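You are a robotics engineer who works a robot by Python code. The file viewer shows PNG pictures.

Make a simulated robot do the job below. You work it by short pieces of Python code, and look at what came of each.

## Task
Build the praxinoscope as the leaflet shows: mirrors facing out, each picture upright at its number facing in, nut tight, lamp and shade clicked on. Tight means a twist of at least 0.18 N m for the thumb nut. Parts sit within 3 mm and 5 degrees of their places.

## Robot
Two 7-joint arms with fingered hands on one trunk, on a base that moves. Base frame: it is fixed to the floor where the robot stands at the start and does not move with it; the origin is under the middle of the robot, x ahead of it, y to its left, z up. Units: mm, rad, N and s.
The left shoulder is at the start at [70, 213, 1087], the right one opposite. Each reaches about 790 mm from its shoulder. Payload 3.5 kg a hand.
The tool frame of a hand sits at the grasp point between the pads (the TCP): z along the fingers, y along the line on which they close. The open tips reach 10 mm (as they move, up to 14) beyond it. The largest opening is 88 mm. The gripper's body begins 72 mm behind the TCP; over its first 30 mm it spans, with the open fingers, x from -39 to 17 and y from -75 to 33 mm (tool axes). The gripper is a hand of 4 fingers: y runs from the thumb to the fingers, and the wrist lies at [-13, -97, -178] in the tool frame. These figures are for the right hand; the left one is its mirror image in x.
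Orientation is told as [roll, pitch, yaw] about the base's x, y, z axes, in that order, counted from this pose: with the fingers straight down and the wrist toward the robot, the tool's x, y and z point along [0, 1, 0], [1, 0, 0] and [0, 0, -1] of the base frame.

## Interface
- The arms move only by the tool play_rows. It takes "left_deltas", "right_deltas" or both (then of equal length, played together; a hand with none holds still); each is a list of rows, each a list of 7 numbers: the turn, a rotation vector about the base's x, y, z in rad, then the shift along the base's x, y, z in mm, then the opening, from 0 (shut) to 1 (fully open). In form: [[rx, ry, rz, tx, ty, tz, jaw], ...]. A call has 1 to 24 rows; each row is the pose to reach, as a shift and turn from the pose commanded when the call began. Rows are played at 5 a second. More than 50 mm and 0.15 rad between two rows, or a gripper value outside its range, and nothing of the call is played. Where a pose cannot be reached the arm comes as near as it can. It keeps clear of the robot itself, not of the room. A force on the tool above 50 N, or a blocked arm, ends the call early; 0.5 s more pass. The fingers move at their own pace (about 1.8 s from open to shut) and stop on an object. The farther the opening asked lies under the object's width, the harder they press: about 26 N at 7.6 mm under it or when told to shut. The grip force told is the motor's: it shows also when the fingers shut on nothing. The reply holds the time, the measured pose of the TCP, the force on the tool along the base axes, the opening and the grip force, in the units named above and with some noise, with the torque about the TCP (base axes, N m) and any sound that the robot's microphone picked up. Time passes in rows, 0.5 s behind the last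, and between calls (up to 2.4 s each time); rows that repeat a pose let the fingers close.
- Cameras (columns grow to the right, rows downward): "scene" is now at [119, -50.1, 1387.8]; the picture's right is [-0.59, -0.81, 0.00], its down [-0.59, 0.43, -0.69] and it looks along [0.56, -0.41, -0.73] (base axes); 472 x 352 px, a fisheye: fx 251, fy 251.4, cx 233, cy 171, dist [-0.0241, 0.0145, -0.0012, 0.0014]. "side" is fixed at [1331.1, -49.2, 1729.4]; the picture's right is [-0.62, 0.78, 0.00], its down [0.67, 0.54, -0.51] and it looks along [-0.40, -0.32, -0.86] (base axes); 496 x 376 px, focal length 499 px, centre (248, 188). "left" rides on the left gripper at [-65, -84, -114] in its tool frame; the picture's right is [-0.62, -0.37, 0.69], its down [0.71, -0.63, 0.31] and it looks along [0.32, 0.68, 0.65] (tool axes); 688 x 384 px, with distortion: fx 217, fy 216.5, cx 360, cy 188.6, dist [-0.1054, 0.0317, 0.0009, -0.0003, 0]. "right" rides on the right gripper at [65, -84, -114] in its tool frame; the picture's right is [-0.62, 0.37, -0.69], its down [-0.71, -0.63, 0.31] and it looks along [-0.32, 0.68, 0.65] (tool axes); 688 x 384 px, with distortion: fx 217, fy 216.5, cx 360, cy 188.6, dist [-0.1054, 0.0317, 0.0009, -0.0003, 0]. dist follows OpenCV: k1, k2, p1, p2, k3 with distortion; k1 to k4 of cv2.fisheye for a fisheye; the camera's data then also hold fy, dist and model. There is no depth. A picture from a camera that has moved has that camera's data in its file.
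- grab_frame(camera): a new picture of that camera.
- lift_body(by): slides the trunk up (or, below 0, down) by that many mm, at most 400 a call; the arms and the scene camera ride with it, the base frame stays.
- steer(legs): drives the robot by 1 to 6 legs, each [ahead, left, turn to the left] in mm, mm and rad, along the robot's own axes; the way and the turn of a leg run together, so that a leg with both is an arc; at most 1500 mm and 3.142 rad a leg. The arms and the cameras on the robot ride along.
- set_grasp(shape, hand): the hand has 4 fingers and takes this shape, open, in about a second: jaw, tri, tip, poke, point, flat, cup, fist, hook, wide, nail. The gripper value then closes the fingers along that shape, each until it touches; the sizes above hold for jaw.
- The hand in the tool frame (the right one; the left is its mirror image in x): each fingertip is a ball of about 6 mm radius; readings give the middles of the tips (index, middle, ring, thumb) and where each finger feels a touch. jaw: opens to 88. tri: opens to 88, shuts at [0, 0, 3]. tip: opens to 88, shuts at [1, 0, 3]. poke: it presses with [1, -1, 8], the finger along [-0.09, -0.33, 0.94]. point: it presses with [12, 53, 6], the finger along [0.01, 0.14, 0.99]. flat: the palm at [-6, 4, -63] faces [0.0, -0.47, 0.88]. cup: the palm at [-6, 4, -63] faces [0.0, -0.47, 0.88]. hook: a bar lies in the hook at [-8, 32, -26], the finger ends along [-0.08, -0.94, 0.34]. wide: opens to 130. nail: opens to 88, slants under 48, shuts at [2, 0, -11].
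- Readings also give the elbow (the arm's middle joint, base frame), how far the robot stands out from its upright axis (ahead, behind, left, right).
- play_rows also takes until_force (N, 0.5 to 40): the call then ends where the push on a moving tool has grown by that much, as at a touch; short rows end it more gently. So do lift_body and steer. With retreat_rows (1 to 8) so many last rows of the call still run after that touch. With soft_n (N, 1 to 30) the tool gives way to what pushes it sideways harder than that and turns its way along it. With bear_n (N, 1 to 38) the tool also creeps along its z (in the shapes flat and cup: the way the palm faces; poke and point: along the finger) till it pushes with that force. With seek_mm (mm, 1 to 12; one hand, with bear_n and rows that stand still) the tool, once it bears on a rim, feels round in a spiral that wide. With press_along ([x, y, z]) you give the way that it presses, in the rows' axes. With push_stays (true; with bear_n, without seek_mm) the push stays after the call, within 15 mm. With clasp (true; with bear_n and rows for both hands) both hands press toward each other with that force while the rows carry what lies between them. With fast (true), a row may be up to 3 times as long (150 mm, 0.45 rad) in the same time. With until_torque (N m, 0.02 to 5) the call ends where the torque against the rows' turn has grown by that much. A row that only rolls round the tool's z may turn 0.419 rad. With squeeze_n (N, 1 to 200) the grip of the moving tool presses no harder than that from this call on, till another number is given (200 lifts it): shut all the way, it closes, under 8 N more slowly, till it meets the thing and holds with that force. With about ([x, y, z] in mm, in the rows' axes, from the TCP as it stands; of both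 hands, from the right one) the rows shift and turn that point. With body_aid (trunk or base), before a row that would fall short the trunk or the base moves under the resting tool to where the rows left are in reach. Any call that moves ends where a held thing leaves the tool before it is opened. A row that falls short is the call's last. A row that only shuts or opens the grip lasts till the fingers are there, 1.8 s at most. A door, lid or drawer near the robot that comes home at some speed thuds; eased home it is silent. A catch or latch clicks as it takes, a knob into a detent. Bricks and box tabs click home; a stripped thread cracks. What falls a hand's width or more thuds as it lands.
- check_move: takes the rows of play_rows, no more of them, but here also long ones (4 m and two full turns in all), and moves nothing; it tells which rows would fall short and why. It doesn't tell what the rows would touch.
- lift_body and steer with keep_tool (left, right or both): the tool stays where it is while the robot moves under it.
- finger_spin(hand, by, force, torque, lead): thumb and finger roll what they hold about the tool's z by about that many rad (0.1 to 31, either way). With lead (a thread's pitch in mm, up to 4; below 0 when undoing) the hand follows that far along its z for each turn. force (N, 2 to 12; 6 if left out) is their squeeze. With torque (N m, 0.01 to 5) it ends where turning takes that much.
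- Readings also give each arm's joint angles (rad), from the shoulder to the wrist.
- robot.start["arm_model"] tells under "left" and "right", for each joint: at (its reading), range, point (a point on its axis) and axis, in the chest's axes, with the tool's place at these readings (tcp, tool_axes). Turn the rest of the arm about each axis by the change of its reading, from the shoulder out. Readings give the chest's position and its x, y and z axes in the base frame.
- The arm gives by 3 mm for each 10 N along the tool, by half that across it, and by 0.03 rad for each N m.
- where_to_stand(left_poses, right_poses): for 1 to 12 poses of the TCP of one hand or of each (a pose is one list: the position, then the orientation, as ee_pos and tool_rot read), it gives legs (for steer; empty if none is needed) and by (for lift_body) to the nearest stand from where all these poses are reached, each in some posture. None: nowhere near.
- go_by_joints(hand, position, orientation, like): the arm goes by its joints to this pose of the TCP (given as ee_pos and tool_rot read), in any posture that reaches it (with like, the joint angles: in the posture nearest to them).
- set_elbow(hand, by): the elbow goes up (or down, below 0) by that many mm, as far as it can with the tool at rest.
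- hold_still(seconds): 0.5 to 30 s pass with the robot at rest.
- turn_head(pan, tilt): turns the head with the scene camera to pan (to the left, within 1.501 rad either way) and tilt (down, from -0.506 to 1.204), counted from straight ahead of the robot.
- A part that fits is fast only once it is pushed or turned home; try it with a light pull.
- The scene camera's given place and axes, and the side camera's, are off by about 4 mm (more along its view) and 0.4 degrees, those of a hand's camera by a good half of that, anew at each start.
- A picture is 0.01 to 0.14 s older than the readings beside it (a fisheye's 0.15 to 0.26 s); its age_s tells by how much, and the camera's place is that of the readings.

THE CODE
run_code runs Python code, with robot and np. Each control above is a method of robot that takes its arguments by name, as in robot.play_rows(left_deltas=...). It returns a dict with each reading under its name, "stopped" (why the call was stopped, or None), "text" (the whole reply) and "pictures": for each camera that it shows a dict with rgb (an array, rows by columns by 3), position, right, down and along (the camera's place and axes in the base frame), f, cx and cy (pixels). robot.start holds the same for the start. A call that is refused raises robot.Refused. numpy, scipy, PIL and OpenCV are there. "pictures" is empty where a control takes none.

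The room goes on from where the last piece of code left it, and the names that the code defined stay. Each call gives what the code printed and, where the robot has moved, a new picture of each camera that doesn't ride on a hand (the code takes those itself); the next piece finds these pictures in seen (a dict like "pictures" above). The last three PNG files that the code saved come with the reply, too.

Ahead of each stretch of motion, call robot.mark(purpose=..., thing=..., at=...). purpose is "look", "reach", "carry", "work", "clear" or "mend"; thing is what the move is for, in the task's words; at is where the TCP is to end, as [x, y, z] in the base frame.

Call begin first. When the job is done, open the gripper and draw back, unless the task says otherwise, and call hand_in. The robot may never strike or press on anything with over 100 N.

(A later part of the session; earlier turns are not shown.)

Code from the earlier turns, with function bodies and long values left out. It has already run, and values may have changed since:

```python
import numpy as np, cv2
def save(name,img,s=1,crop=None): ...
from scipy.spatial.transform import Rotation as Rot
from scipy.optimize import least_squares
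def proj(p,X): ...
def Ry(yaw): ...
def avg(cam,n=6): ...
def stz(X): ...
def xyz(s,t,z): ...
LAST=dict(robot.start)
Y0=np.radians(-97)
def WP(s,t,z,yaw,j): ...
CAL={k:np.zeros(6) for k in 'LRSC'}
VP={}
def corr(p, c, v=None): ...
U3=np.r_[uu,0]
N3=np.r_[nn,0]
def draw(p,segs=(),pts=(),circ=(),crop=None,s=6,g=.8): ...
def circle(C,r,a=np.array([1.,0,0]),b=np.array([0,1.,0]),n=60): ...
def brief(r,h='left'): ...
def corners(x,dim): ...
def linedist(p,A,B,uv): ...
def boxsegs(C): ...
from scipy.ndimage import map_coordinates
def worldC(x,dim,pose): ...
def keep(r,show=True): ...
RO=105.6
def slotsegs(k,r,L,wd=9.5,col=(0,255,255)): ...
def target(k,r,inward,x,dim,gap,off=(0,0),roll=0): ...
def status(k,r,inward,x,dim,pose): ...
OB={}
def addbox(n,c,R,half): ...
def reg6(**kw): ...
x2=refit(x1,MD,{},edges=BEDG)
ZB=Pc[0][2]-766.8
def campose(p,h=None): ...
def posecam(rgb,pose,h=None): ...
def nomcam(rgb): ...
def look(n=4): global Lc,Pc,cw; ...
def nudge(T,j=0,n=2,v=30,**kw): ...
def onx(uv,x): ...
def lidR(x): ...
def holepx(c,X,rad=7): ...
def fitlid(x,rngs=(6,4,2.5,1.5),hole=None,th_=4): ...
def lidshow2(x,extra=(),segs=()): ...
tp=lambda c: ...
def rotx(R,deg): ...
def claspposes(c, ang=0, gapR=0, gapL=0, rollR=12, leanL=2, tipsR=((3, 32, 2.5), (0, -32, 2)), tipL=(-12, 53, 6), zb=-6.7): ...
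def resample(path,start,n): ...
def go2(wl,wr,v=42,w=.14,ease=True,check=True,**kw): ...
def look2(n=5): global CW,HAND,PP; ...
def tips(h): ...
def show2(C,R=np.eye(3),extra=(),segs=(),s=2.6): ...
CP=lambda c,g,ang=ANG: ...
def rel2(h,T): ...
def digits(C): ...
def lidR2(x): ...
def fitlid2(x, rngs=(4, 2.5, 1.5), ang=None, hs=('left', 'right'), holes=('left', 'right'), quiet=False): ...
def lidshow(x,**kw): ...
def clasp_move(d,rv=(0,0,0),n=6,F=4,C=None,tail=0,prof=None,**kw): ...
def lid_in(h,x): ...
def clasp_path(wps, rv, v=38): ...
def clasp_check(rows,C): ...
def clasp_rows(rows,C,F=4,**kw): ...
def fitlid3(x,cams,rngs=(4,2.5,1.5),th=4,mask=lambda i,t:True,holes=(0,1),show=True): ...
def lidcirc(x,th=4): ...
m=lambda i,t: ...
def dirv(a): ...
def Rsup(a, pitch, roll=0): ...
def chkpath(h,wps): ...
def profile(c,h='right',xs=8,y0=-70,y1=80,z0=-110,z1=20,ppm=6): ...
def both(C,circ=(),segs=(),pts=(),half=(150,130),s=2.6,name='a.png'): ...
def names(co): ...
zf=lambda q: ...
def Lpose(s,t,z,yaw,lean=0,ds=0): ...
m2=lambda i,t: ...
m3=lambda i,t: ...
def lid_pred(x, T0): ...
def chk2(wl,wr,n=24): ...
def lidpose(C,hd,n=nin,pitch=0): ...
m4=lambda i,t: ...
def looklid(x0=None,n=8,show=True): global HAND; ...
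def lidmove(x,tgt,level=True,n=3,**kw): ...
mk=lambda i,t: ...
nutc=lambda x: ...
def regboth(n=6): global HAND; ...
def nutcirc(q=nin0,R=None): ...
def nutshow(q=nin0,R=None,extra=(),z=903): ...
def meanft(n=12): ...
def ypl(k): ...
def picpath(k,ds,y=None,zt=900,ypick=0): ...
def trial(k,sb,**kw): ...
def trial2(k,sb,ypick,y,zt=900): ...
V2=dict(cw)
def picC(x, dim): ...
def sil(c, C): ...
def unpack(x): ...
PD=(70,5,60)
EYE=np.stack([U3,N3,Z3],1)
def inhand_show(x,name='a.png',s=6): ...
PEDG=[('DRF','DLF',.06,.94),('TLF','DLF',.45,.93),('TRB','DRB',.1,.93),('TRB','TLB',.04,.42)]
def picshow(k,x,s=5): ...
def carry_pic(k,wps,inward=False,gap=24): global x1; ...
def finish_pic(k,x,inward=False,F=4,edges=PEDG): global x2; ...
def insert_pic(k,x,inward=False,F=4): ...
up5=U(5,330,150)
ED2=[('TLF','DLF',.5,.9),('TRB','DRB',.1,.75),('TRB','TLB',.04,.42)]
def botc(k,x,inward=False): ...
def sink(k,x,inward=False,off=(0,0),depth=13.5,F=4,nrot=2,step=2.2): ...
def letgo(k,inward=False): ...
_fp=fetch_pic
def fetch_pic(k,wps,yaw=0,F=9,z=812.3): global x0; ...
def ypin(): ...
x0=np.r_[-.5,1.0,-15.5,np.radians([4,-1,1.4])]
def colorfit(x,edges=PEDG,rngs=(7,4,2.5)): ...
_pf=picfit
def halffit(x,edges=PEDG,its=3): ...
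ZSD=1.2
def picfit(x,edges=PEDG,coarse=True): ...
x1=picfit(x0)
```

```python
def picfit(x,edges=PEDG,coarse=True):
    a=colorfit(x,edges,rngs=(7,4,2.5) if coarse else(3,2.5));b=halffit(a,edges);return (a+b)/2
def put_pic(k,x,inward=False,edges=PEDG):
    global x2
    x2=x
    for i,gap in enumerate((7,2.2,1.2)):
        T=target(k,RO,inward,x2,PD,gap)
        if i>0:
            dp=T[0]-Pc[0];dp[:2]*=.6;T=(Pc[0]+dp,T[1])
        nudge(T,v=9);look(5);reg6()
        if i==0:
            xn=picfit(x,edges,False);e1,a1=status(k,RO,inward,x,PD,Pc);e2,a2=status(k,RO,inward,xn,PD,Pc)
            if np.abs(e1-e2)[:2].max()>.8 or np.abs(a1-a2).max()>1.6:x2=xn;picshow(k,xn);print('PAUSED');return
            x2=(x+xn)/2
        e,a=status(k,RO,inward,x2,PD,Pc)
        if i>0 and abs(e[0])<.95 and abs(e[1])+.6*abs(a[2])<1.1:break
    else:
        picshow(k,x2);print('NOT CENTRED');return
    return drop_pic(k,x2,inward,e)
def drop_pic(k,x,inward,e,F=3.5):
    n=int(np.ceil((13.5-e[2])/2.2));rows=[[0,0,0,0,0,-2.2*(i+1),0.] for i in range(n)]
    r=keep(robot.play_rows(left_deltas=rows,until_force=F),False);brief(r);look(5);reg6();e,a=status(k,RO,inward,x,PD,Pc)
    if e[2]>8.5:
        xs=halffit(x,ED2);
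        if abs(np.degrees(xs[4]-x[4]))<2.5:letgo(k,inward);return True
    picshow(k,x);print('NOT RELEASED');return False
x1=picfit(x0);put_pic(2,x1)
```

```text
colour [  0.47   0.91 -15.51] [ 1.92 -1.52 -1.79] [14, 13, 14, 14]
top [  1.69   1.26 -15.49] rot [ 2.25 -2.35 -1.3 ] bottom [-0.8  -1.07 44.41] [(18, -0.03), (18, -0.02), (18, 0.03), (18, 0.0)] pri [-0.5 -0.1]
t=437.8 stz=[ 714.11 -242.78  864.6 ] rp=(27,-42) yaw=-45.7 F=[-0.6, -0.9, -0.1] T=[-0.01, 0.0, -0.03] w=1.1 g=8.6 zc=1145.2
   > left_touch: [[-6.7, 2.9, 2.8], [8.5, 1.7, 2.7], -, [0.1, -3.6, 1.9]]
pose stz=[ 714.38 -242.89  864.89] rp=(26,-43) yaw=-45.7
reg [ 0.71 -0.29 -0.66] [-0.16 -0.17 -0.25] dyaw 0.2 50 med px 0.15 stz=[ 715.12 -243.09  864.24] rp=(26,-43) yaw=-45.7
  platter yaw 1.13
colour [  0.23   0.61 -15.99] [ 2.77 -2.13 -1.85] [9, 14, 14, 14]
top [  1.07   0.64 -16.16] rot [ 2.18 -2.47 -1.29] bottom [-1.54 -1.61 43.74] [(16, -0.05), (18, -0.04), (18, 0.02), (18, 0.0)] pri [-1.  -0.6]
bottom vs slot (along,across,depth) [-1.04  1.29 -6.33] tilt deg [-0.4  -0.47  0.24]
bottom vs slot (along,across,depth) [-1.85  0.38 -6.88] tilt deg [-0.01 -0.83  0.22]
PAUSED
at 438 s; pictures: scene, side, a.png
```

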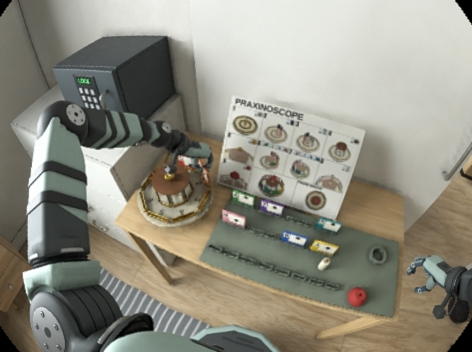

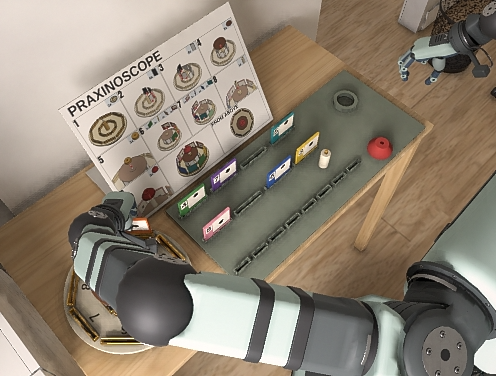

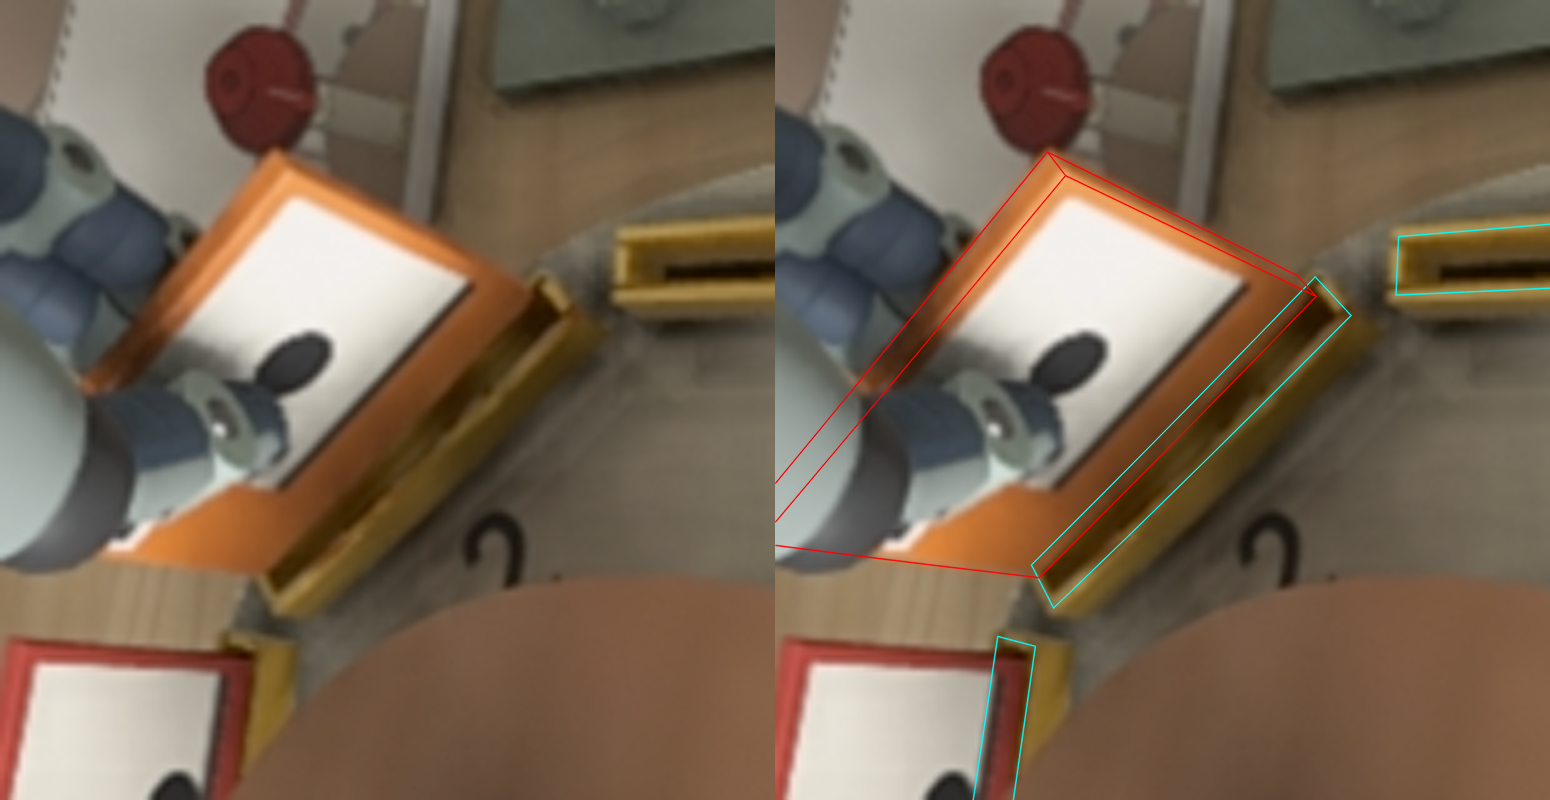

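```python
YH={}
def ypin():
    t=LAST['left_touch'];f_=[q[1] for q in t[:2] if q is not None];YH[LAST['time_s']]=(np.mean(f_)+t[3][1])/2
    return sum(YH.values())/(len(YH)+1)
def put_pic(k,x,inward=False,edges=PEDG,start=0):
    global x2
    x2=x
    for i,gap in enumerate((7,2.2,1.2)):
        if i<start:continue
        T=target(k,RO,inward,x2,PD,gap)
        if i>0:
            dp=T[0]-Pc[0];dp[:2]*=.6;T=(Pc[0]+dp,T[1])
        nudge(T,v=9);look(5);reg6()
        if i==0:
            xn=picfit(x,edges,False);e1,a1=status(k,RO,inward,x,PD,Pc);e2,a2=status(k,RO,inward,xn,PD,Pc)
            if np.abs(e1-e2)[:2].max()>1 or np.abs(a1-a2).max()>1.6:x2=xn;picshow(k,xn);print('PAUSED');return
            x2=(x+xn)/2
        e,a=status(k,RO,inward,x2,PD,Pc)
        if i>0 and abs(e[0])<.95 and abs(e[1])+.6*abs(a[2])<1.1:break
    else:
        picshow(k,x2);print('NOT CENTRED');return
    return drop_pic(k,x2,inward,e)
put_pic(2,(x1+x2)/2,start=1)
```

```text
t=438.4 stz=[ 714.4  -242.65  859.6 ] rp=(43,-35) yaw=-45.7 F=[0.0, 0.1, 0.1] T=[-0.01, 0.01, -0.04] w=1.0 g=9.4 zc=1145.2
   > left_touch: [[-6.5, 3.1, 3.7], [7.9, 2.2, 2.6], -, [0.2, -2.7, 3.3]]
pose stz=[ 715.51 -242.77  859.2 ] rp=(44,-35) yaw=-45.7
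reg [ 0.42  0.71 -0.52] [ 0.26 -0.04  0.12] dyaw -0.41 46 med px 0.15 stz=[ 715.85 -242.01  858.68] rp=(44,-35) yaw=-45.7
  platter yaw 0.73
bottom vs slot (along,across,depth) [-0.13 -0.81 -1.05] tilt deg [ 0.26  0.39 -0.23]
STOPPED: stopped in row 7 (left hand): the force on the tool changed by as much as was asked; the commanded pose now lies on the row's line, as far along as the tool got
t=440.6 stz=[ 715.55 -243.81  847.1 ] rp=(42,-37) yaw=-45.7 F=[0.3, 0.6, 1.5] T=[0.01, -0.01, 0.0] w=0.6 g=9.6 zc=1145.1
   > left_touch: [[-8.0, 1.9, 2.9], [8.0, 1.9, 2.6], -, [-0.4, -2.8, 2.8]]
   > stopped in row 7 (left hand): the force on the tool changed by as much as was asked; the commanded pose now lies on the row's line, as far along as the tool got
pose stz=[ 715.64 -243.9   847.32] rp=(43,-36) yaw=-45.7
reg [ 0.3  -0.3  -0.66] [-0.13 -0.03 -0.16] dyaw 0.18 41 med px 0.13 stz=[ 715.97 -244.16  846.66] rp=(43,-36) yaw=-45.7
  platter yaw 0.91
bottom vs slot (along,across,depth) [ 1.09  0.73 10.96] tilt deg [0.15 0.34 0.  ]
top [  1.35   1.54 -15.43] rot [ 5.1  -4.48  0.62] bottom [-3.3  -3.81 44.15] [(16, 0.0), (15, 0.0), (18, -0.01)] pri [-0.2 -0.3]
t=443.0 stz=[ 714.91 -243.59  889.3 ] rp=(43,-36) yaw=-45.7 F=[-0.3, 0.2, -0.4] T=[0.0, -0.01, -0.04] w=16.7 g=0.0 zc=1145.2
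pose stz=[ 715.27 -242.87  889.35] rp=(43,-36) yaw=-45.6
reg [ 1.22 -0.66  0.24] [-0.34 -0.51 -0.47] dyaw 0.13 56 med px 0.21 stz=[ 716.55 -243.38  889.59] rp=(44,-36) yaw=-45.7
  platter yaw 1.03
at 443 s; pictures: scene, side, a.png
```

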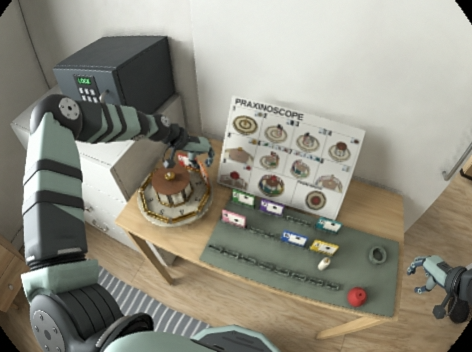

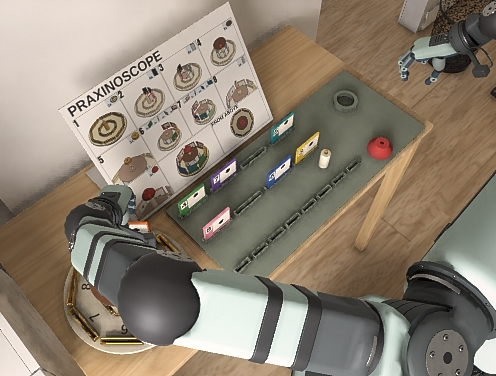

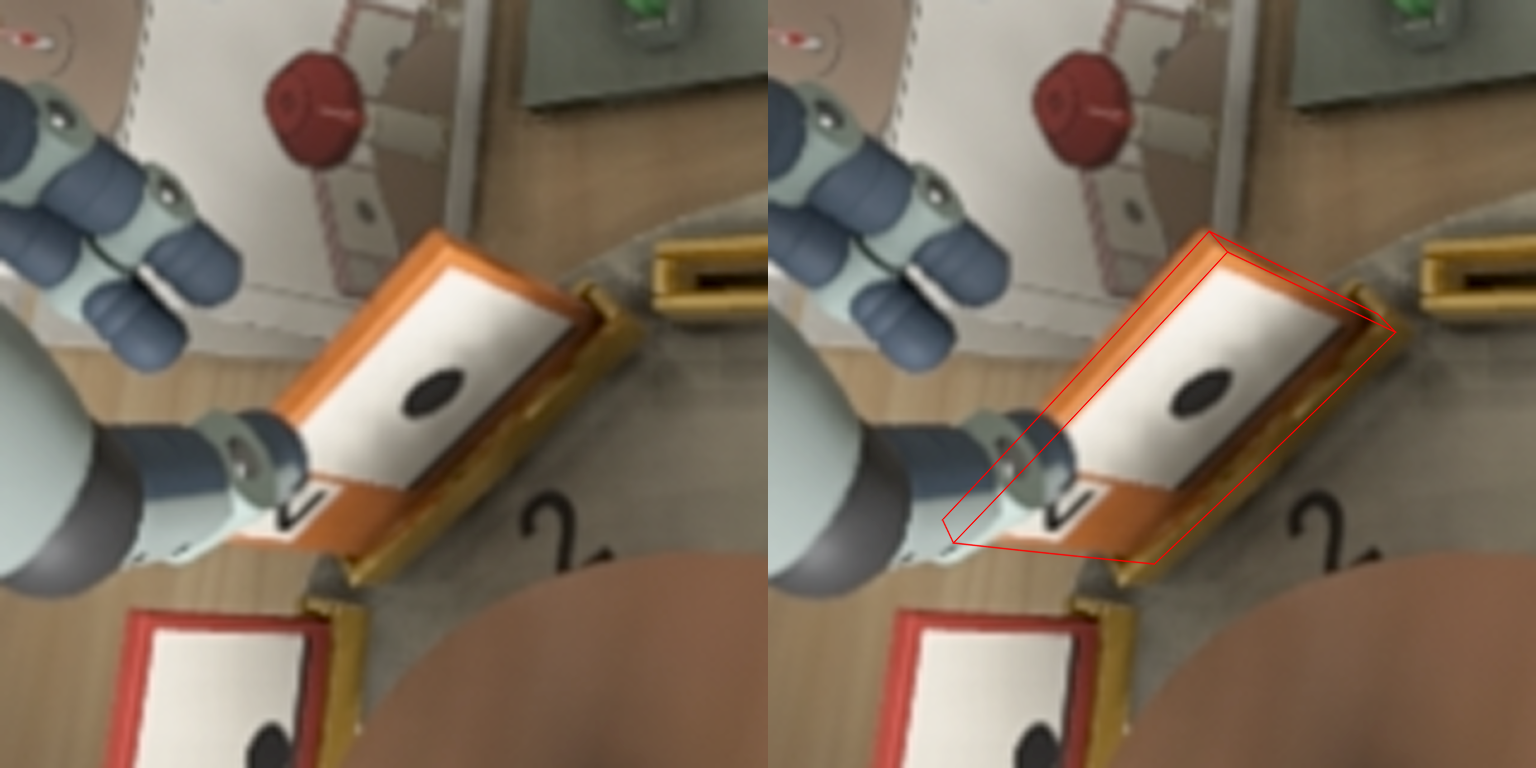

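```python
def fetch_pic(k,wps,yaw=0,F=9,z=812.3):
    global x0
    YH.clear();_fp(k,wps,yaw,F,z);x0=np.r_[x0[0],1.0,x0[2],np.radians([3.2,-1,0])]
fetch_pic(3,[WP(650,-215,905,-35,.2),WP(360,-155,890,-2,.2)])
YH.clear()
carry_pic(3,lambda T:[WP(312,-148,900,-4,0),WP(560,-160,908,-62,0),(T[0]+xyz(-35,0,20)-xyz(0,0,0),T[1],0.)])
```

```text
clearance [('lamp', 3.5), ('lid', 17.6), ('P2', 19.8), ('p6', 34.9)]
Traceback (most recent call last):
  File "code185", line 4, in <module>
    fetch_pic(3,[WP(650,-215,905,-35,.2),WP(360,-155,890,-2,.2)])
    ~~~~~~~~~^^^^^^^^^^^^^^^^^^^^^^^^^^^^^^^^^^^^^^^^^^^^^^^^^^^^
  File "code185", line 3, in fetch_pic
    YH.clear();_fp(k,wps,yaw,F,z);x0=np.r_[x0[0],1.0,x0[2],np.radians([3.2,-1,0])]
               ~~~^^^^^^^^^^^^^^^
  File "code172", line 9, in fetch_pic
    safe_go(wps+[(G[0]+[0,0,42],G[1],.2),(*G,.2)],skip=('p%d'%k,))
    ~~~~~~~^^^^^^^^^^^^^^^^^^^^^^^^^^^^^^^^^^^^^^^^^^^^^^^^^^^^^^^
  File "code42", line 33, in safe_go
    if c<minc and not kw.get('dry'):raise RuntimeError('too close')
                                    ^^^^^^^^^^^^^^^^^^^^^^^^^^^^^^^
RuntimeError: too close
at 443 s; pictures: none, as the robot has not moved
```

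```python
print(stz(OB['lamp'][0]),OB['lamp'][2])
S=corr(avg('side'),CAL['S'],VP['S0']);Sc=corr(avg('scene'),CAL['C']);HAND='right';look(6);CRp=dict(cw);HAND='left';look(4);reg6()
LAMP=np.array([289,-104.])
def lampc(q,zb=767.8,zt=811,zp=823,r=11):return [circle(xyz(*q,zb),r,U3,N3),circle(xyz(*q,zt),r,U3,N3),circle(xyz(*q,zp),3,U3,N3),circle(xyz(*q,zt),3,U3,N3)]
ims=[]
for c,hw in((V2,60),(CRp,30),(S,20),(Sc,20)):
    u_,v_=np.round(proj(c,xyz(*LAMP,795))).astype(int);print(u_,v_,stz(c['position']));u_=int(np.clip(u_,hw,c['rgb'].shape[1]-hw));v_=int(np.clip(v_,hw,c['rgb'].shape[0]-hw))
    ims.append(draw(c,circ=lampc(LAMP),crop=(u_-hw,v_-hw,u_+hw,v_+hw),s=600//(2*hw),g=1.2))
save('a.png',np.vstack([np.hstack(ims[:2]),np.hstack(ims[2:])]))
```

```text
[ 289. -104.  795.] [12. 12. 30.]
pose stz=[ 70.34 -53.34 929.66] rp=(1,-1) yaw=24.8
pose stz=[ 715.27 -242.87  889.35] rp=(43,-36) yaw=-45.6
reg [ 1.21 -0.65  0.23] [-0.33 -0.5  -0.47] dyaw -0.01 56 med px 0.2 stz=[ 716.55 -243.37  889.58] rp=(44,-36) yaw=-45.7
  platter yaw 1.03
665 94 [ 421.81  -48.89 1012.39]
240 81 [  91.42   50.21 1044.93]
323 157 [ 854.35  221.68 1735.27]
324 262 [ 438.63  198.43 1438.09]
at 443 s; pictures: a.png
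```

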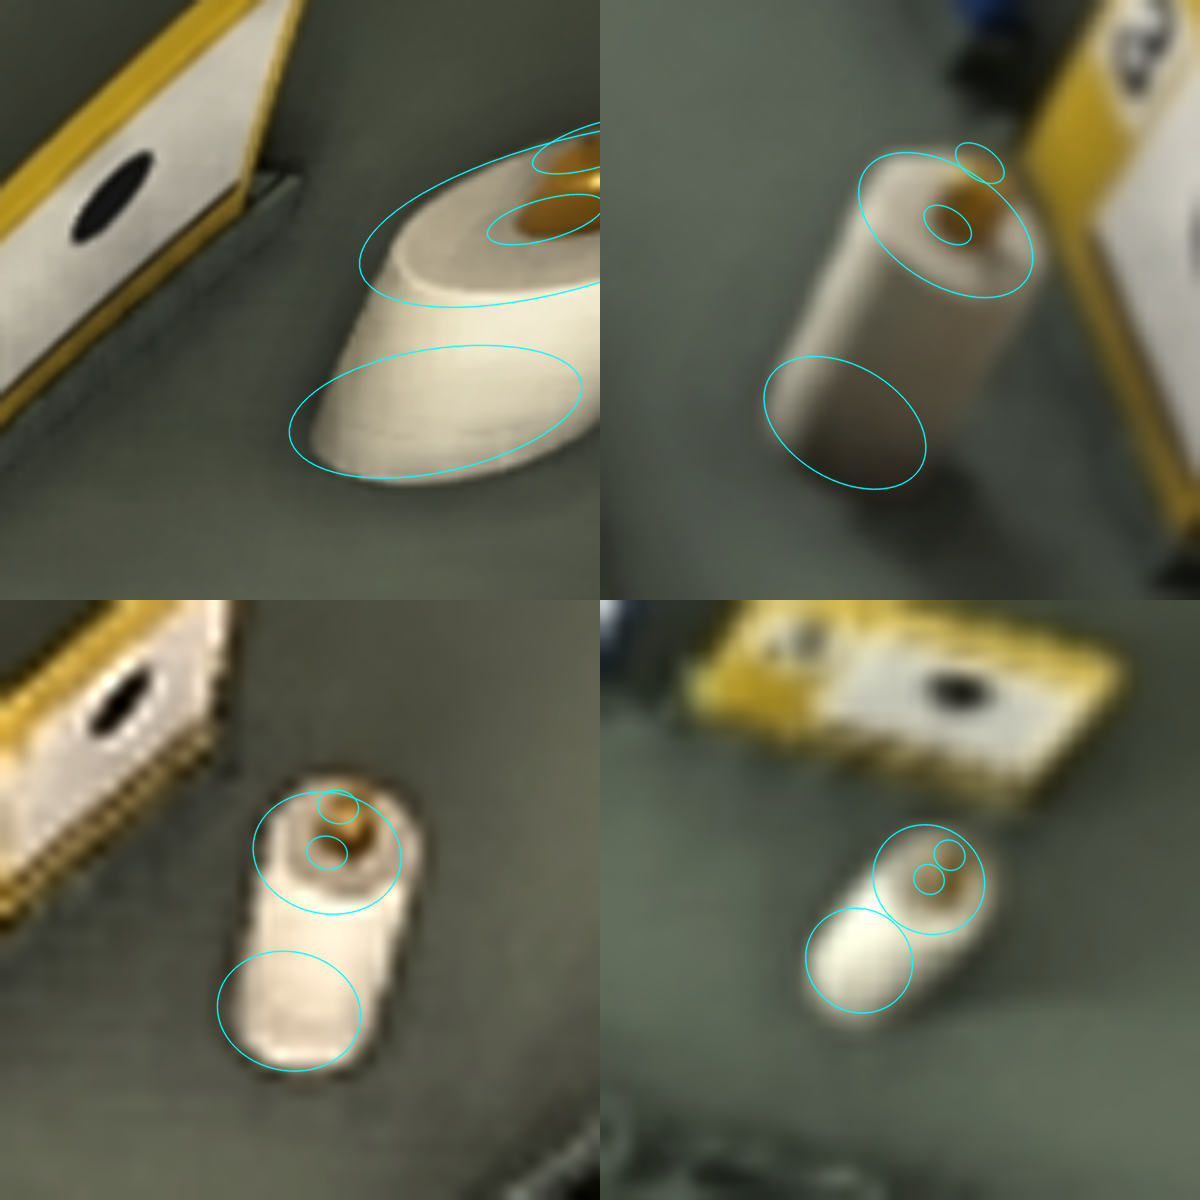

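```python
LAMP=np.array([287.3,-102.5]);addbox('lamp',xyz(*LAMP,790),EYE,(11,11,23.5));addbox('lpin',xyz(*LAMP,815),EYE,(4,4,8))
fetch_pic(3,[WP(650,-215,905,-35,.2),WP(360,-155,890,-2,.2)])
YH.clear()
carry_pic(3,lambda T:[WP(312,-148,900,-4,0),WP(560,-160,908,-62,0),(T[0]+xyz(-35,0,20)-xyz(0,0,0),T[1],0.)])
```

```text
clearance [('lamp', 11.5), ('lpin', 14.5), ('lid', 17.6), ('P2', 19.8)]
t=446.8 stz=[ 302.31 -148.16  813.5 ] rp=(2,-2) yaw=-0.3 F=[0.9, -0.1, -0.4] T=[0.02, -0.01, -0.01] w=16.7 g=0.0 zc=1142.6
pose stz=[ 302.05 -147.57  812.7 ] rp=(2,-2) yaw=-0.3
t=448.9 stz=[ 302.91 -145.67  811.3 ] rp=(2,-2) yaw=-0.3 F=[0.2, -1.1, -0.4] T=[0.02, -0.02, 0.03] w=5.6 g=9.5 zc=1147.6
   > left_mean force: [-0.17, -0.23, -0.22]
   > left_touch: [[-7.2, 2.7, 3.3], [6.9, 2.7, 2.5], -, [0.0, -2.4, 2.0]]
   > right_mean force: [0.08, 0.07, 0.03]
pose stz=[ 302.52 -145.37  811.91] rp=(2,-1) yaw=-0.4
[ -0.98   0.3  -15.59   0.03   0.     0.  ]
clearance [('P2', 14.5), ('p6', 15.4), ('lamp', 19.8), ('lpin', 22.6)]
t=452.9 stz=[ 683.03 -169.32  883.5 ] rp=(12,-53) yaw=-89.1 F=[-0.9, 0.3, 0.6] T=[-0.02, -0.02, 0.03] w=3.1 g=8.9 zc=1145.6
   > left_touch: [[-7.7, 3.0, 3.2], [7.1, 3.6, 2.9], -, [0.0, -1.6, 2.5]]
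pose stz=[ 682.99 -169.05  882.83] rp=(11,-52) yaw=-89.1
reg [ 0.56 -1.05  0.01] [-0.25 -0.08 -0.37] dyaw -0.11 65 med px 0.15 stz=[ 683.68 -170.03  882.83] rp=(12,-52) yaw=-89.2
  platter yaw 0.91
colour [ -1.82   1.11 -15.48] [ 2.58 -0.04 -1.73] [14, 14, 14, 14]
top [ -0.59   1.45 -15.74] rot [ 2.2  -1.54 -0.06] bottom [-2.21 -0.85 44.2 ] [(18, 0.01), (18, -0.02), (18, 0.02), (18, 0.03)] pri [-0.5 -0.2]
bottom vs slot (along,across,depth) [ -0.71   1.32 -25.01] tilt deg [-0.6  -0.15 -0.83]
at 453 s; pictures: scene, side, a.png
```

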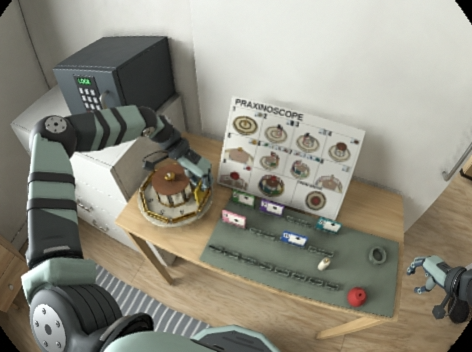

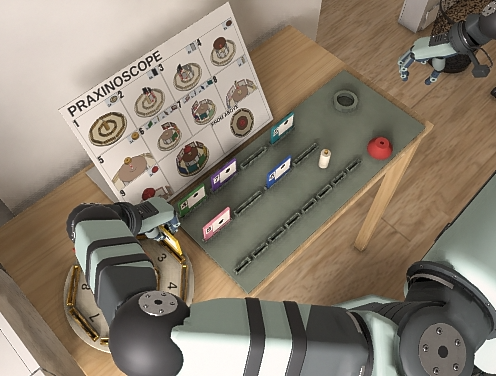

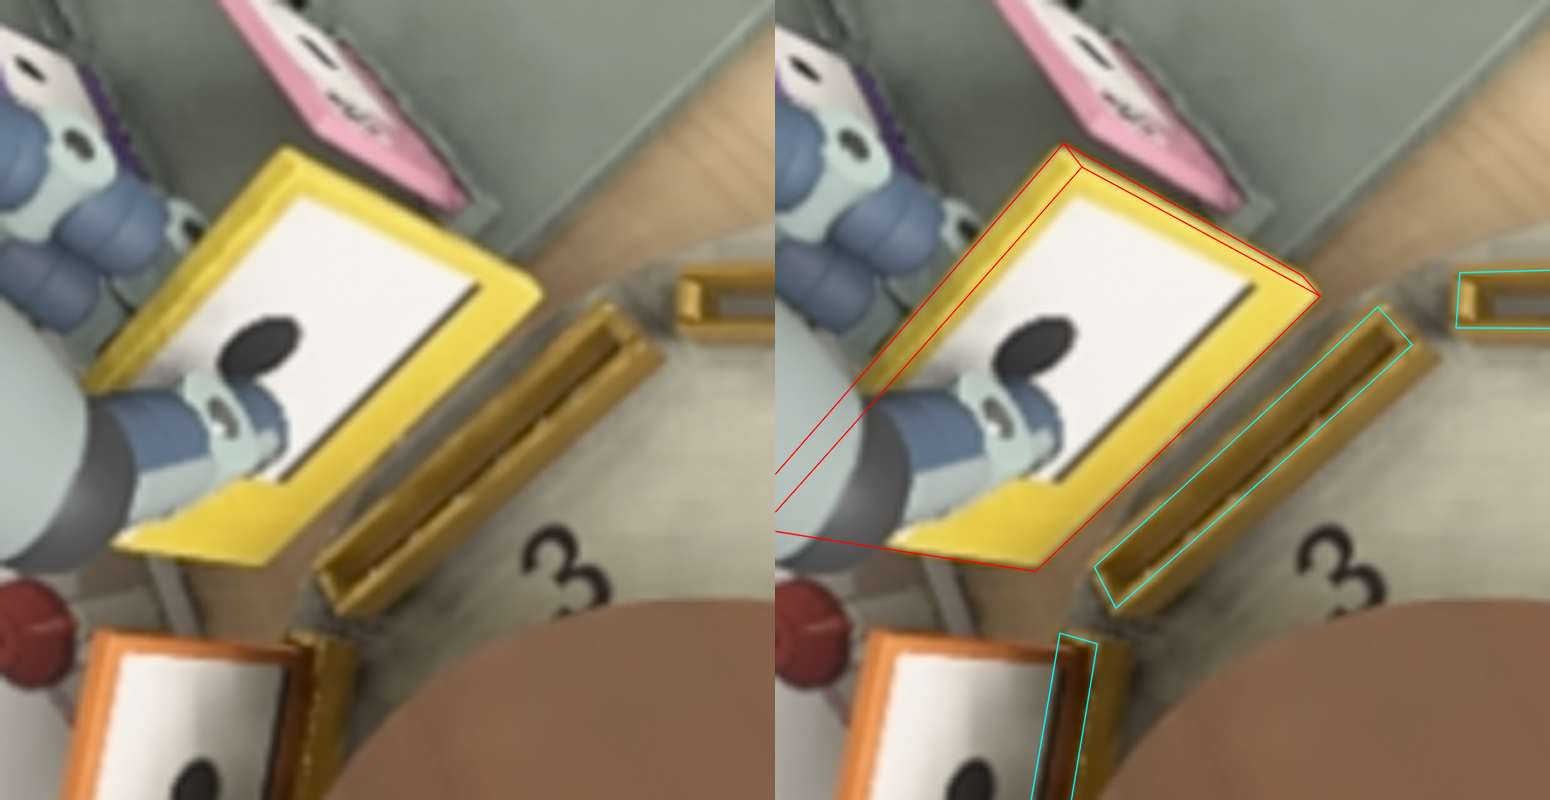

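```python
def picfit(x,edges=PEDG,coarse=True):
    a=colorfit(x,edges,rngs=(7,4,2.5) if coarse else(3,2.5));b=halffit(a,edges);return .25*a+.75*b
x1=picfit(x1,coarse=False);put_pic(3,x1)
```

```text
colour [ -1.85   1.15 -15.46] [ 2.6   0.06 -1.55] [14, 14, 14, 14]
top [ -0.59   1.45 -15.74] rot [ 2.2  -1.54 -0.05] bottom [-2.2  -0.85 44.2 ] [(18, 0.01), (18, -0.02), (18, 0.02), (18, 0.03)] pri [-0.5 -0.2]
t=453.8 stz=[ 682.89 -169.84  864.6 ] rp=(21,-38) yaw=-89.2 F=[0.4, -0.3, -0.4] T=[0.03, -0.02, 0.02] w=3.1 g=9.1 zc=1145.6
   > left_touch: [[-8.2, 3.4, 3.0], [7.1, 3.3, 2.5], -, [0.1, -2.7, 1.9]]
pose stz=[ 683.2  -169.29  864.7 ] rp=(21,-38) yaw=-89.2
reg [-0.44 -0.15  0.36] [-0.03  0.08 -0.07] dyaw -0.26 23 med px 0.1 stz=[ 682.79 -169.49  865.05] rp=(21,-38) yaw=-89.2
  platter yaw 0.65
colour [ -1.16   1.18 -14.92] [ 3.16 -2.11 -1.77] [9, 14, 14, 14]
top [ -0.55   1.44 -15.74] rot [ 2.23 -1.69  0.12] bottom [-2.31 -0.9  44.19] [(18, -0.03), (18, -0.05), (18, 0.05), (18, 0.04)] pri [-0.5 -0.2]
bottom vs slot (along,across,depth) [-0.41  1.76 -7.28] tilt deg [ 0.13  0.06 -0.58]
bottom vs slot (along,across,depth) [-0.89  1.6  -7.16] tilt deg [ 0.29 -0.59 -0.5 ]
bottom vs slot (along,across,depth) [-0.65  1.68 -7.22] tilt deg [ 0.21 -0.27 -0.54]
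t=454.3 stz=[ 684.72 -170.83  860.1 ] rp=(24,-45) yaw=-89.8 F=[0.0, -0.5, -0.3] T=[-0.05, 0.0, -0.01] w=3.6 g=8.8 zc=1145.6
   > left_touch: [[-6.8, 2.8, 2.7], [6.8, 2.8, 2.6], -, [-0.4, -2.5, 2.5]]
pose stz=[ 684.99 -170.38  860.21] rp=(24,-45) yaw=-89.8
reg [ 0.96 -0.73 -0.79] [-0.16 -0.14 -0.23] dyaw -0.02 43 med px 0.11 stz=[ 686.04 -170.98  859.42] rp=(24,-45) yaw=-89.8
  platter yaw 0.63
bottom vs slot (along,across,depth) [ 1.03 -1.27 -1.59] tilt deg [-0.18 -0.09  0.05]
t=454.8 stz=[ 684.13 -170.09  859.4 ] rp=(24,-45) yaw=-89.8 F=[0.0, 0.2, -0.6] T=[0.01, -0.01, 0.0] w=4.2 g=8.9 zc=1145.6
   > left_touch: [[-6.1, 3.1, 2.5], [5.8, 3.0, 1.2], -, [-0.3, -2.1, 1.5]]
pose stz=[ 684.12 -170.2   859.68] rp=(25,-45) yaw=-89.8
reg [ 0.3  -0.51 -0.69] [-0.12  0.03 -0.17] dyaw -0.16 42 med px 0.15 stz=[ 684.48 -170.67  858.99] rp=(25,-45) yaw=-89.8
  platter yaw 0.48
bottom vs slot (along,across,depth) [ 1.02  0.31 -1.16] tilt deg [-0.21 -0.06 -0.12]
NOT CENTRED
at 455 s; pictures: scene, side, a.png
```

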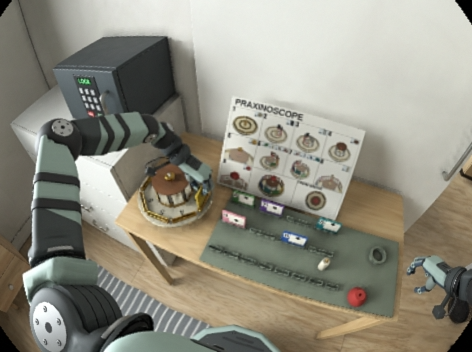

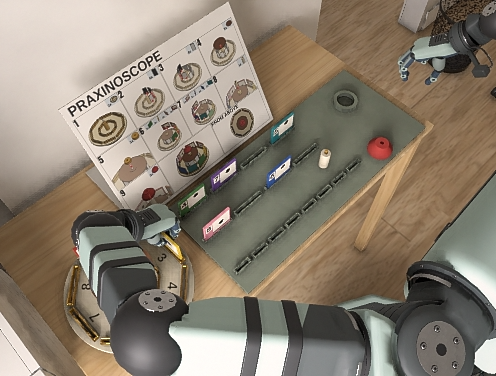

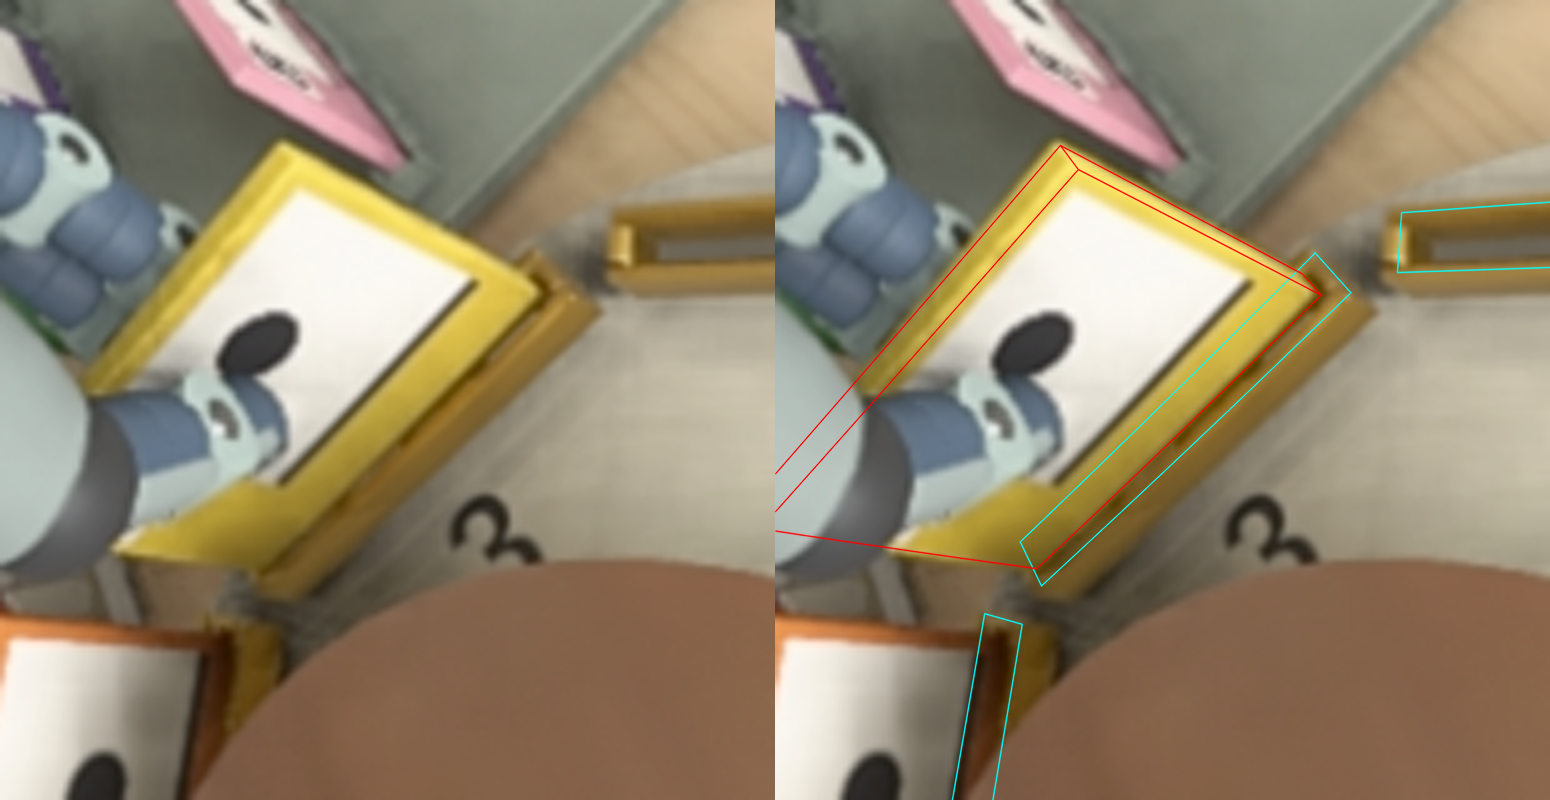

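```python
x3=halffit(x2);e,a=status(3,RO,False,x3,PD,Pc);botc(3,x3)
sg=slotsegs(3,RO,75);cr=(365,180,460,275)
save('a.png',np.hstack([draw(cw,crop=cr,s=8),draw(cw,sg+boxsegs(worldC(x3,PD,Pc)),crop=cr,s=8)]))
```

```text
top [ -0.69   1.52 -16.01] rot [ 2.27 -1.05 -1.5 ] bottom [-1.82 -0.84 43.93] [(18, -0.05), (18, -0.05), (18, 0.03), (18, 0.04)] pri [-0.5 -0.4]
bottom vs slot (along,across,depth) [ 1.53  0.56 -1.58] tilt deg [-0.34  0.33 -1.23]
R [-33.46   1.32  -1.38] L [36.53 -0.19 -1.78]
at 455 s; pictures: a.png
```

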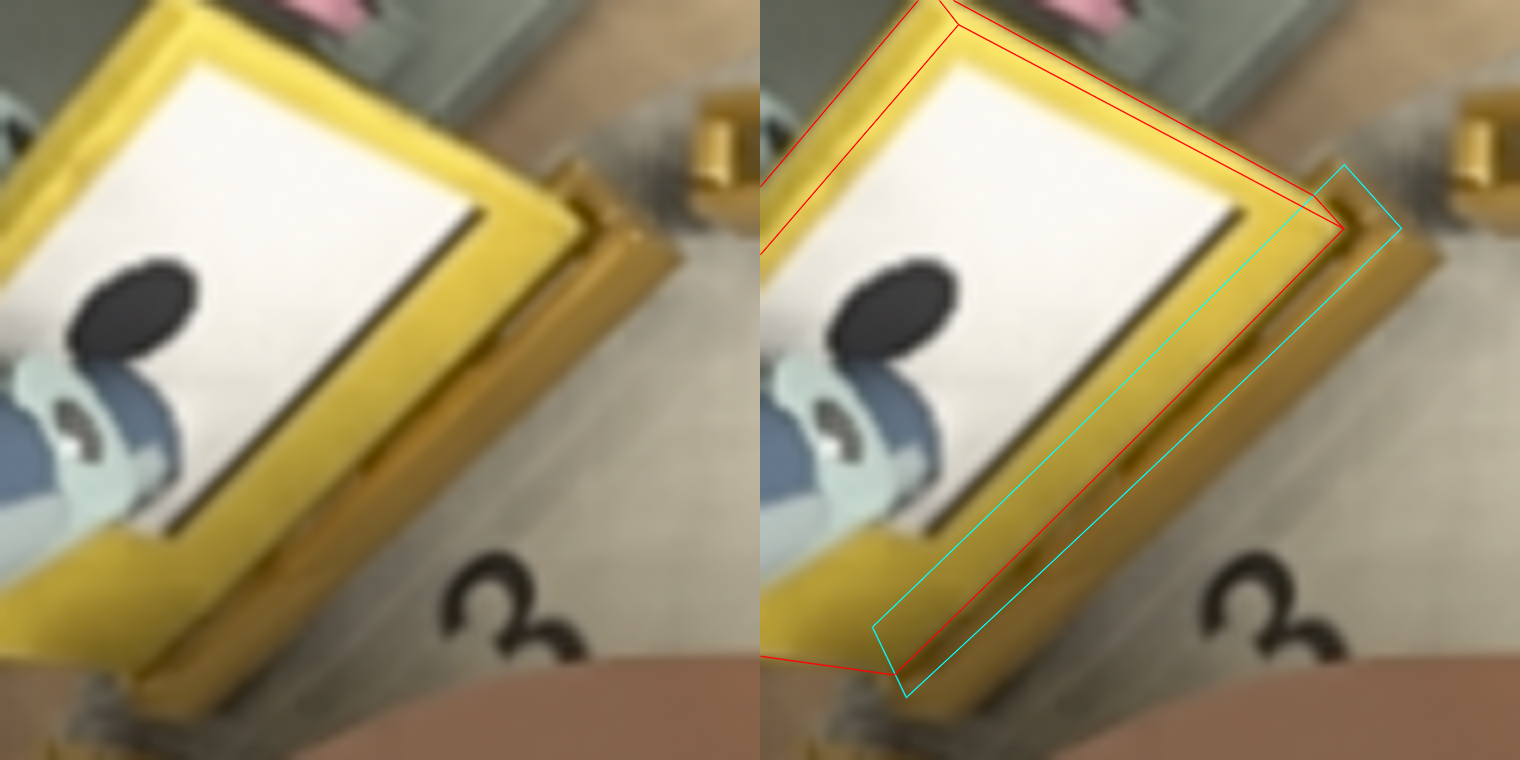

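```python
T=target(3,RO,False,x3,PD,1.2);dp=T[0]-Pc[0];dp[:2]*=.7;nudge((Pc[0]+dp,T[1]),v=9);look(5);reg6()
x4=(x3+halffit(x3))/2;e,a=status(3,RO,False,x4,PD,Pc)
if abs(e[0])<1.05 and abs(e[1])+.6*abs(a[2])<1.2:drop_pic(3,x4,False,e)
else:picshow(3,x4)
```

```text
t=455.5 stz=[ 682.93 -170.14  858.4 ] rp=(16,-39) yaw=-91.2 F=[-0.2, -0.5, -0.9] T=[0.0, -0.02, 0.0] w=4.2 g=9.1 zc=1145.7
   > left_touch: [[-6.0, 3.0, 3.0], [5.4, 3.2, 2.6], -, [0.3, -2.0, 2.1]]
pose stz=[ 683.77 -170.13  859.74] rp=(17,-38) yaw=-91.2
reg [ 0.42 -0.47 -0.59] [-0.12 -0.04 -0.16] dyaw 0.37 45 med px 0.13 stz=[ 684.25 -170.54  859.15] rp=(17,-38) yaw=-91.2
  platter yaw 0.85
top [ -0.73   1.57 -16.  ] rot [ 2.36 -1.   -1.57] bottom [-1.81 -0.88 43.94] [(18, -0.01), (18, -0.01), (18, 0.03), (18, 0.02)] pri [-0.5 -0.4]
bottom vs slot (along,across,depth) [ 0.36  0.45 -1.73] tilt deg [ 0.1  -0.09  0.48]
STOPPED: stopped in row 7 (left hand): the force on the tool changed by as much as was asked; the commanded pose now lies on the row's line, as far along as the tool got
t=457.5 stz=[ 683.91 -169.11  847.3 ] rp=(19,-37) yaw=-91.2 F=[0.1, 0.1, 0.3] T=[0.0, 0.01, 0.0] w=4.3 g=9.1 zc=1145.6
   > left_touch: [[-6.4, 2.3, 2.7], [5.5, 2.2, 1.6], -, [-0.4, -1.9, 2.2]]
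   > stopped in row 7 (left hand): the force on the tool changed by as much as was asked; the commanded pose now lies on the row's line, as far along as the tool got
pose stz=[ 684.17 -169.1   847.45] rp=(18,-37) yaw=-91.2
reg [ 0.8  -0.67  0.26] [-0.12 -0.11 -0.21] dyaw -0.53 37 med px 0.15 stz=[ 685.05 -169.67  847.71] rp=(18,-37) yaw=-91.2
  platter yaw 0.32
bottom vs slot (along,across,depth) [ 0.53 -0.42  9.71] tilt deg [ 0.17 -0.02  0.  ]
top [ -0.45   2.01 -15.44] rot [ 4.55 -2.45  0.04] bottom [-3.02 -2.74 44.32] [(14, -0.05), (18, -0.01), (18, 0.02)] pri [-0.3 -0.1]
t=459.8 stz=[ 683.29 -168.99  889.4 ] rp=(17,-37) yaw=-91.2 F=[0.4, 0.4, 0.0] T=[0.01, -0.01, 0.02] w=18.5 g=0.0 zc=1145.6
pose stz=[ 683.57 -168.68  888.7 ] rp=(18,-37) yaw=-91.2
reg [ 0.28 -0.91 -0.22] [-0.26 -0.07 -0.33] dyaw -0.06 47 med px 0.15 stz=[ 683.96 -169.55  888.48] rp=(18,-37) yaw=-91.2
  platter yaw 0.26
at 460 s; pictures: scene, side, a.png
```

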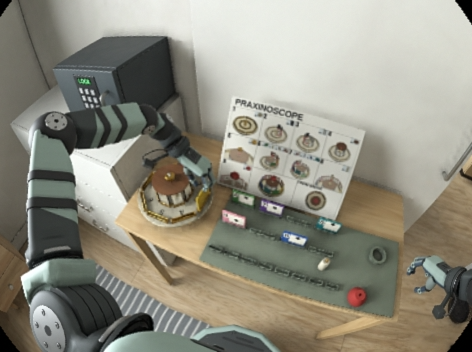

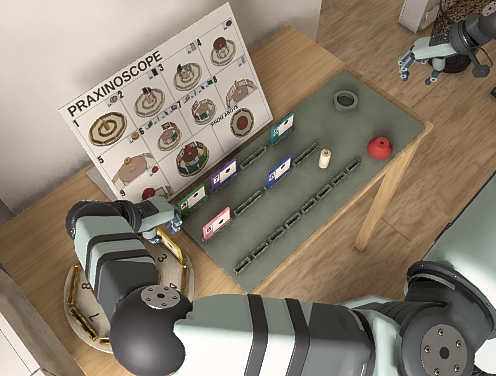

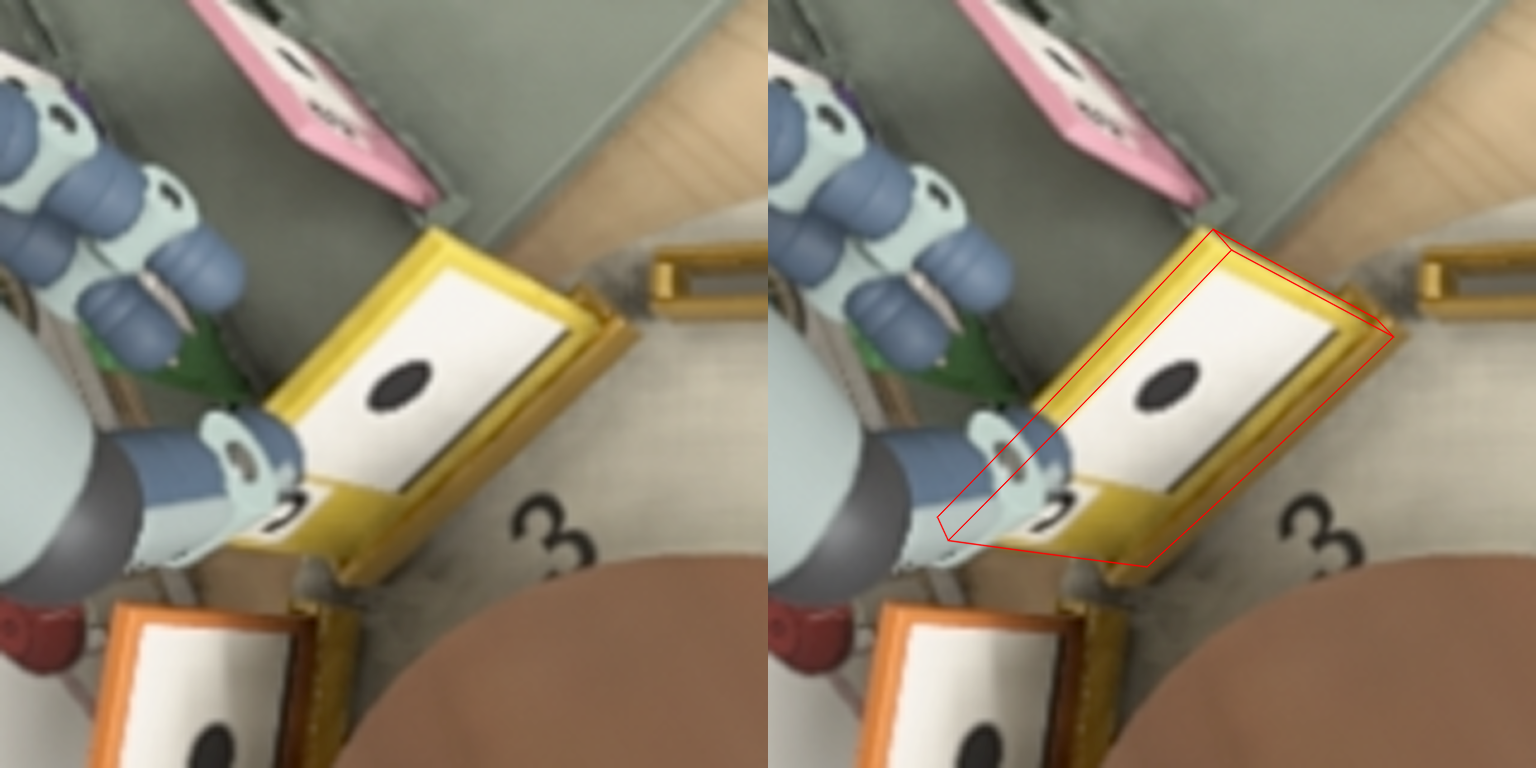

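```python
fetch_pic(4,[WP(640,-195,900,-50,.2),WP(582,-225,880,-5,.2)])
YH.clear()
carry_pic(4,lambda T:[WP(578,-222,895,-8,0),WP(610,-140,912,-70,0),(T[0]+xyz(-28,14,20)-xyz(0,0,0),Ry(Y0+np.radians(-125)),0.)])
```

```text
clearance [('P3', 18.8), ('lid2', 20.5), ('lid', 34.1), ('M3', 36.3)]
t=463.8 stz=[ 578.32 -228.22  812.  ] rp=(5,5) yaw=-0.4 F=[-0.2, 0.4, -0.4] T=[0.0, 0.02, -0.02] w=18.5 g=0.1 zc=1147.3
pose stz=[ 578.81 -226.9   811.92] rp=(5,5) yaw=-0.4
t=465.5 stz=[ 577.96 -228.57  812.4 ] rp=(1,-4) yaw=-0.5 F=[0.0, -0.5, -0.5] T=[-0.01, 0.0, -0.02] w=2.1 g=8.6 zc=1147.2
   > left_mean force: [0.39, 0.05, 0.05]
   > left_touch: [[-6.7, 3.3, 2.6], [7.3, 4.0, 3.4], -, [0.5, -2.0, 2.3]]
   > right_mean force: [-0.22, -0.1, -0.04]
pose stz=[ 578.72 -227.82  812.09] rp=(1,-5) yaw=-0.5
[ -0.72   0.3  -15.41   0.03   0.     0.  ]
clearance [('P3', 14.8), ('lid', 16.4), ('p7', 20.6), ('p8', 31.3)]
t=470.6 stz=[714.51 -92.61 881.2 ] rp=(14,-52) yaw=-134.8 F=[-0.1, 0.5, -0.1] T=[0.04, 0.0, 0.0] w=2.9 g=9.0 zc=1146.0
   > left_touch: [[-7.1, 3.0, 2.9], [7.1, 3.0, 2.5], -, [0.1, -1.5, 2.5]]
pose stz=[714.81 -92.2  880.84] rp=(14,-52) yaw=-134.8
reg [-0.92 -0.67 -0.09] [-0.18  0.33 -0.42] dyaw -0.24 38 med px 0.15 stz=[713.98 -92.98 880.75] rp=(14,-52) yaw=-134.8
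  platter yaw 0.02
colour [ -2.4    1.65 -16.07] [ 2.08 -0.66  1.  ] [14, 12, 14, 14]
top [ -1.9    1.86 -15.77] rot [ 2.74 -1.32  1.13] bottom [-3.25 -1.02 44.15] [(18, -0.04), (18, -0.12), (18, 0.11), (18, -0.01)] pri [-1.  -0.4]
bottom vs slot (along,across,depth) [ -1.97   1.89 -23.18] tilt deg [-0.38 -0.33  0.94]
at 471 s; pictures: scene, side, a.png
```

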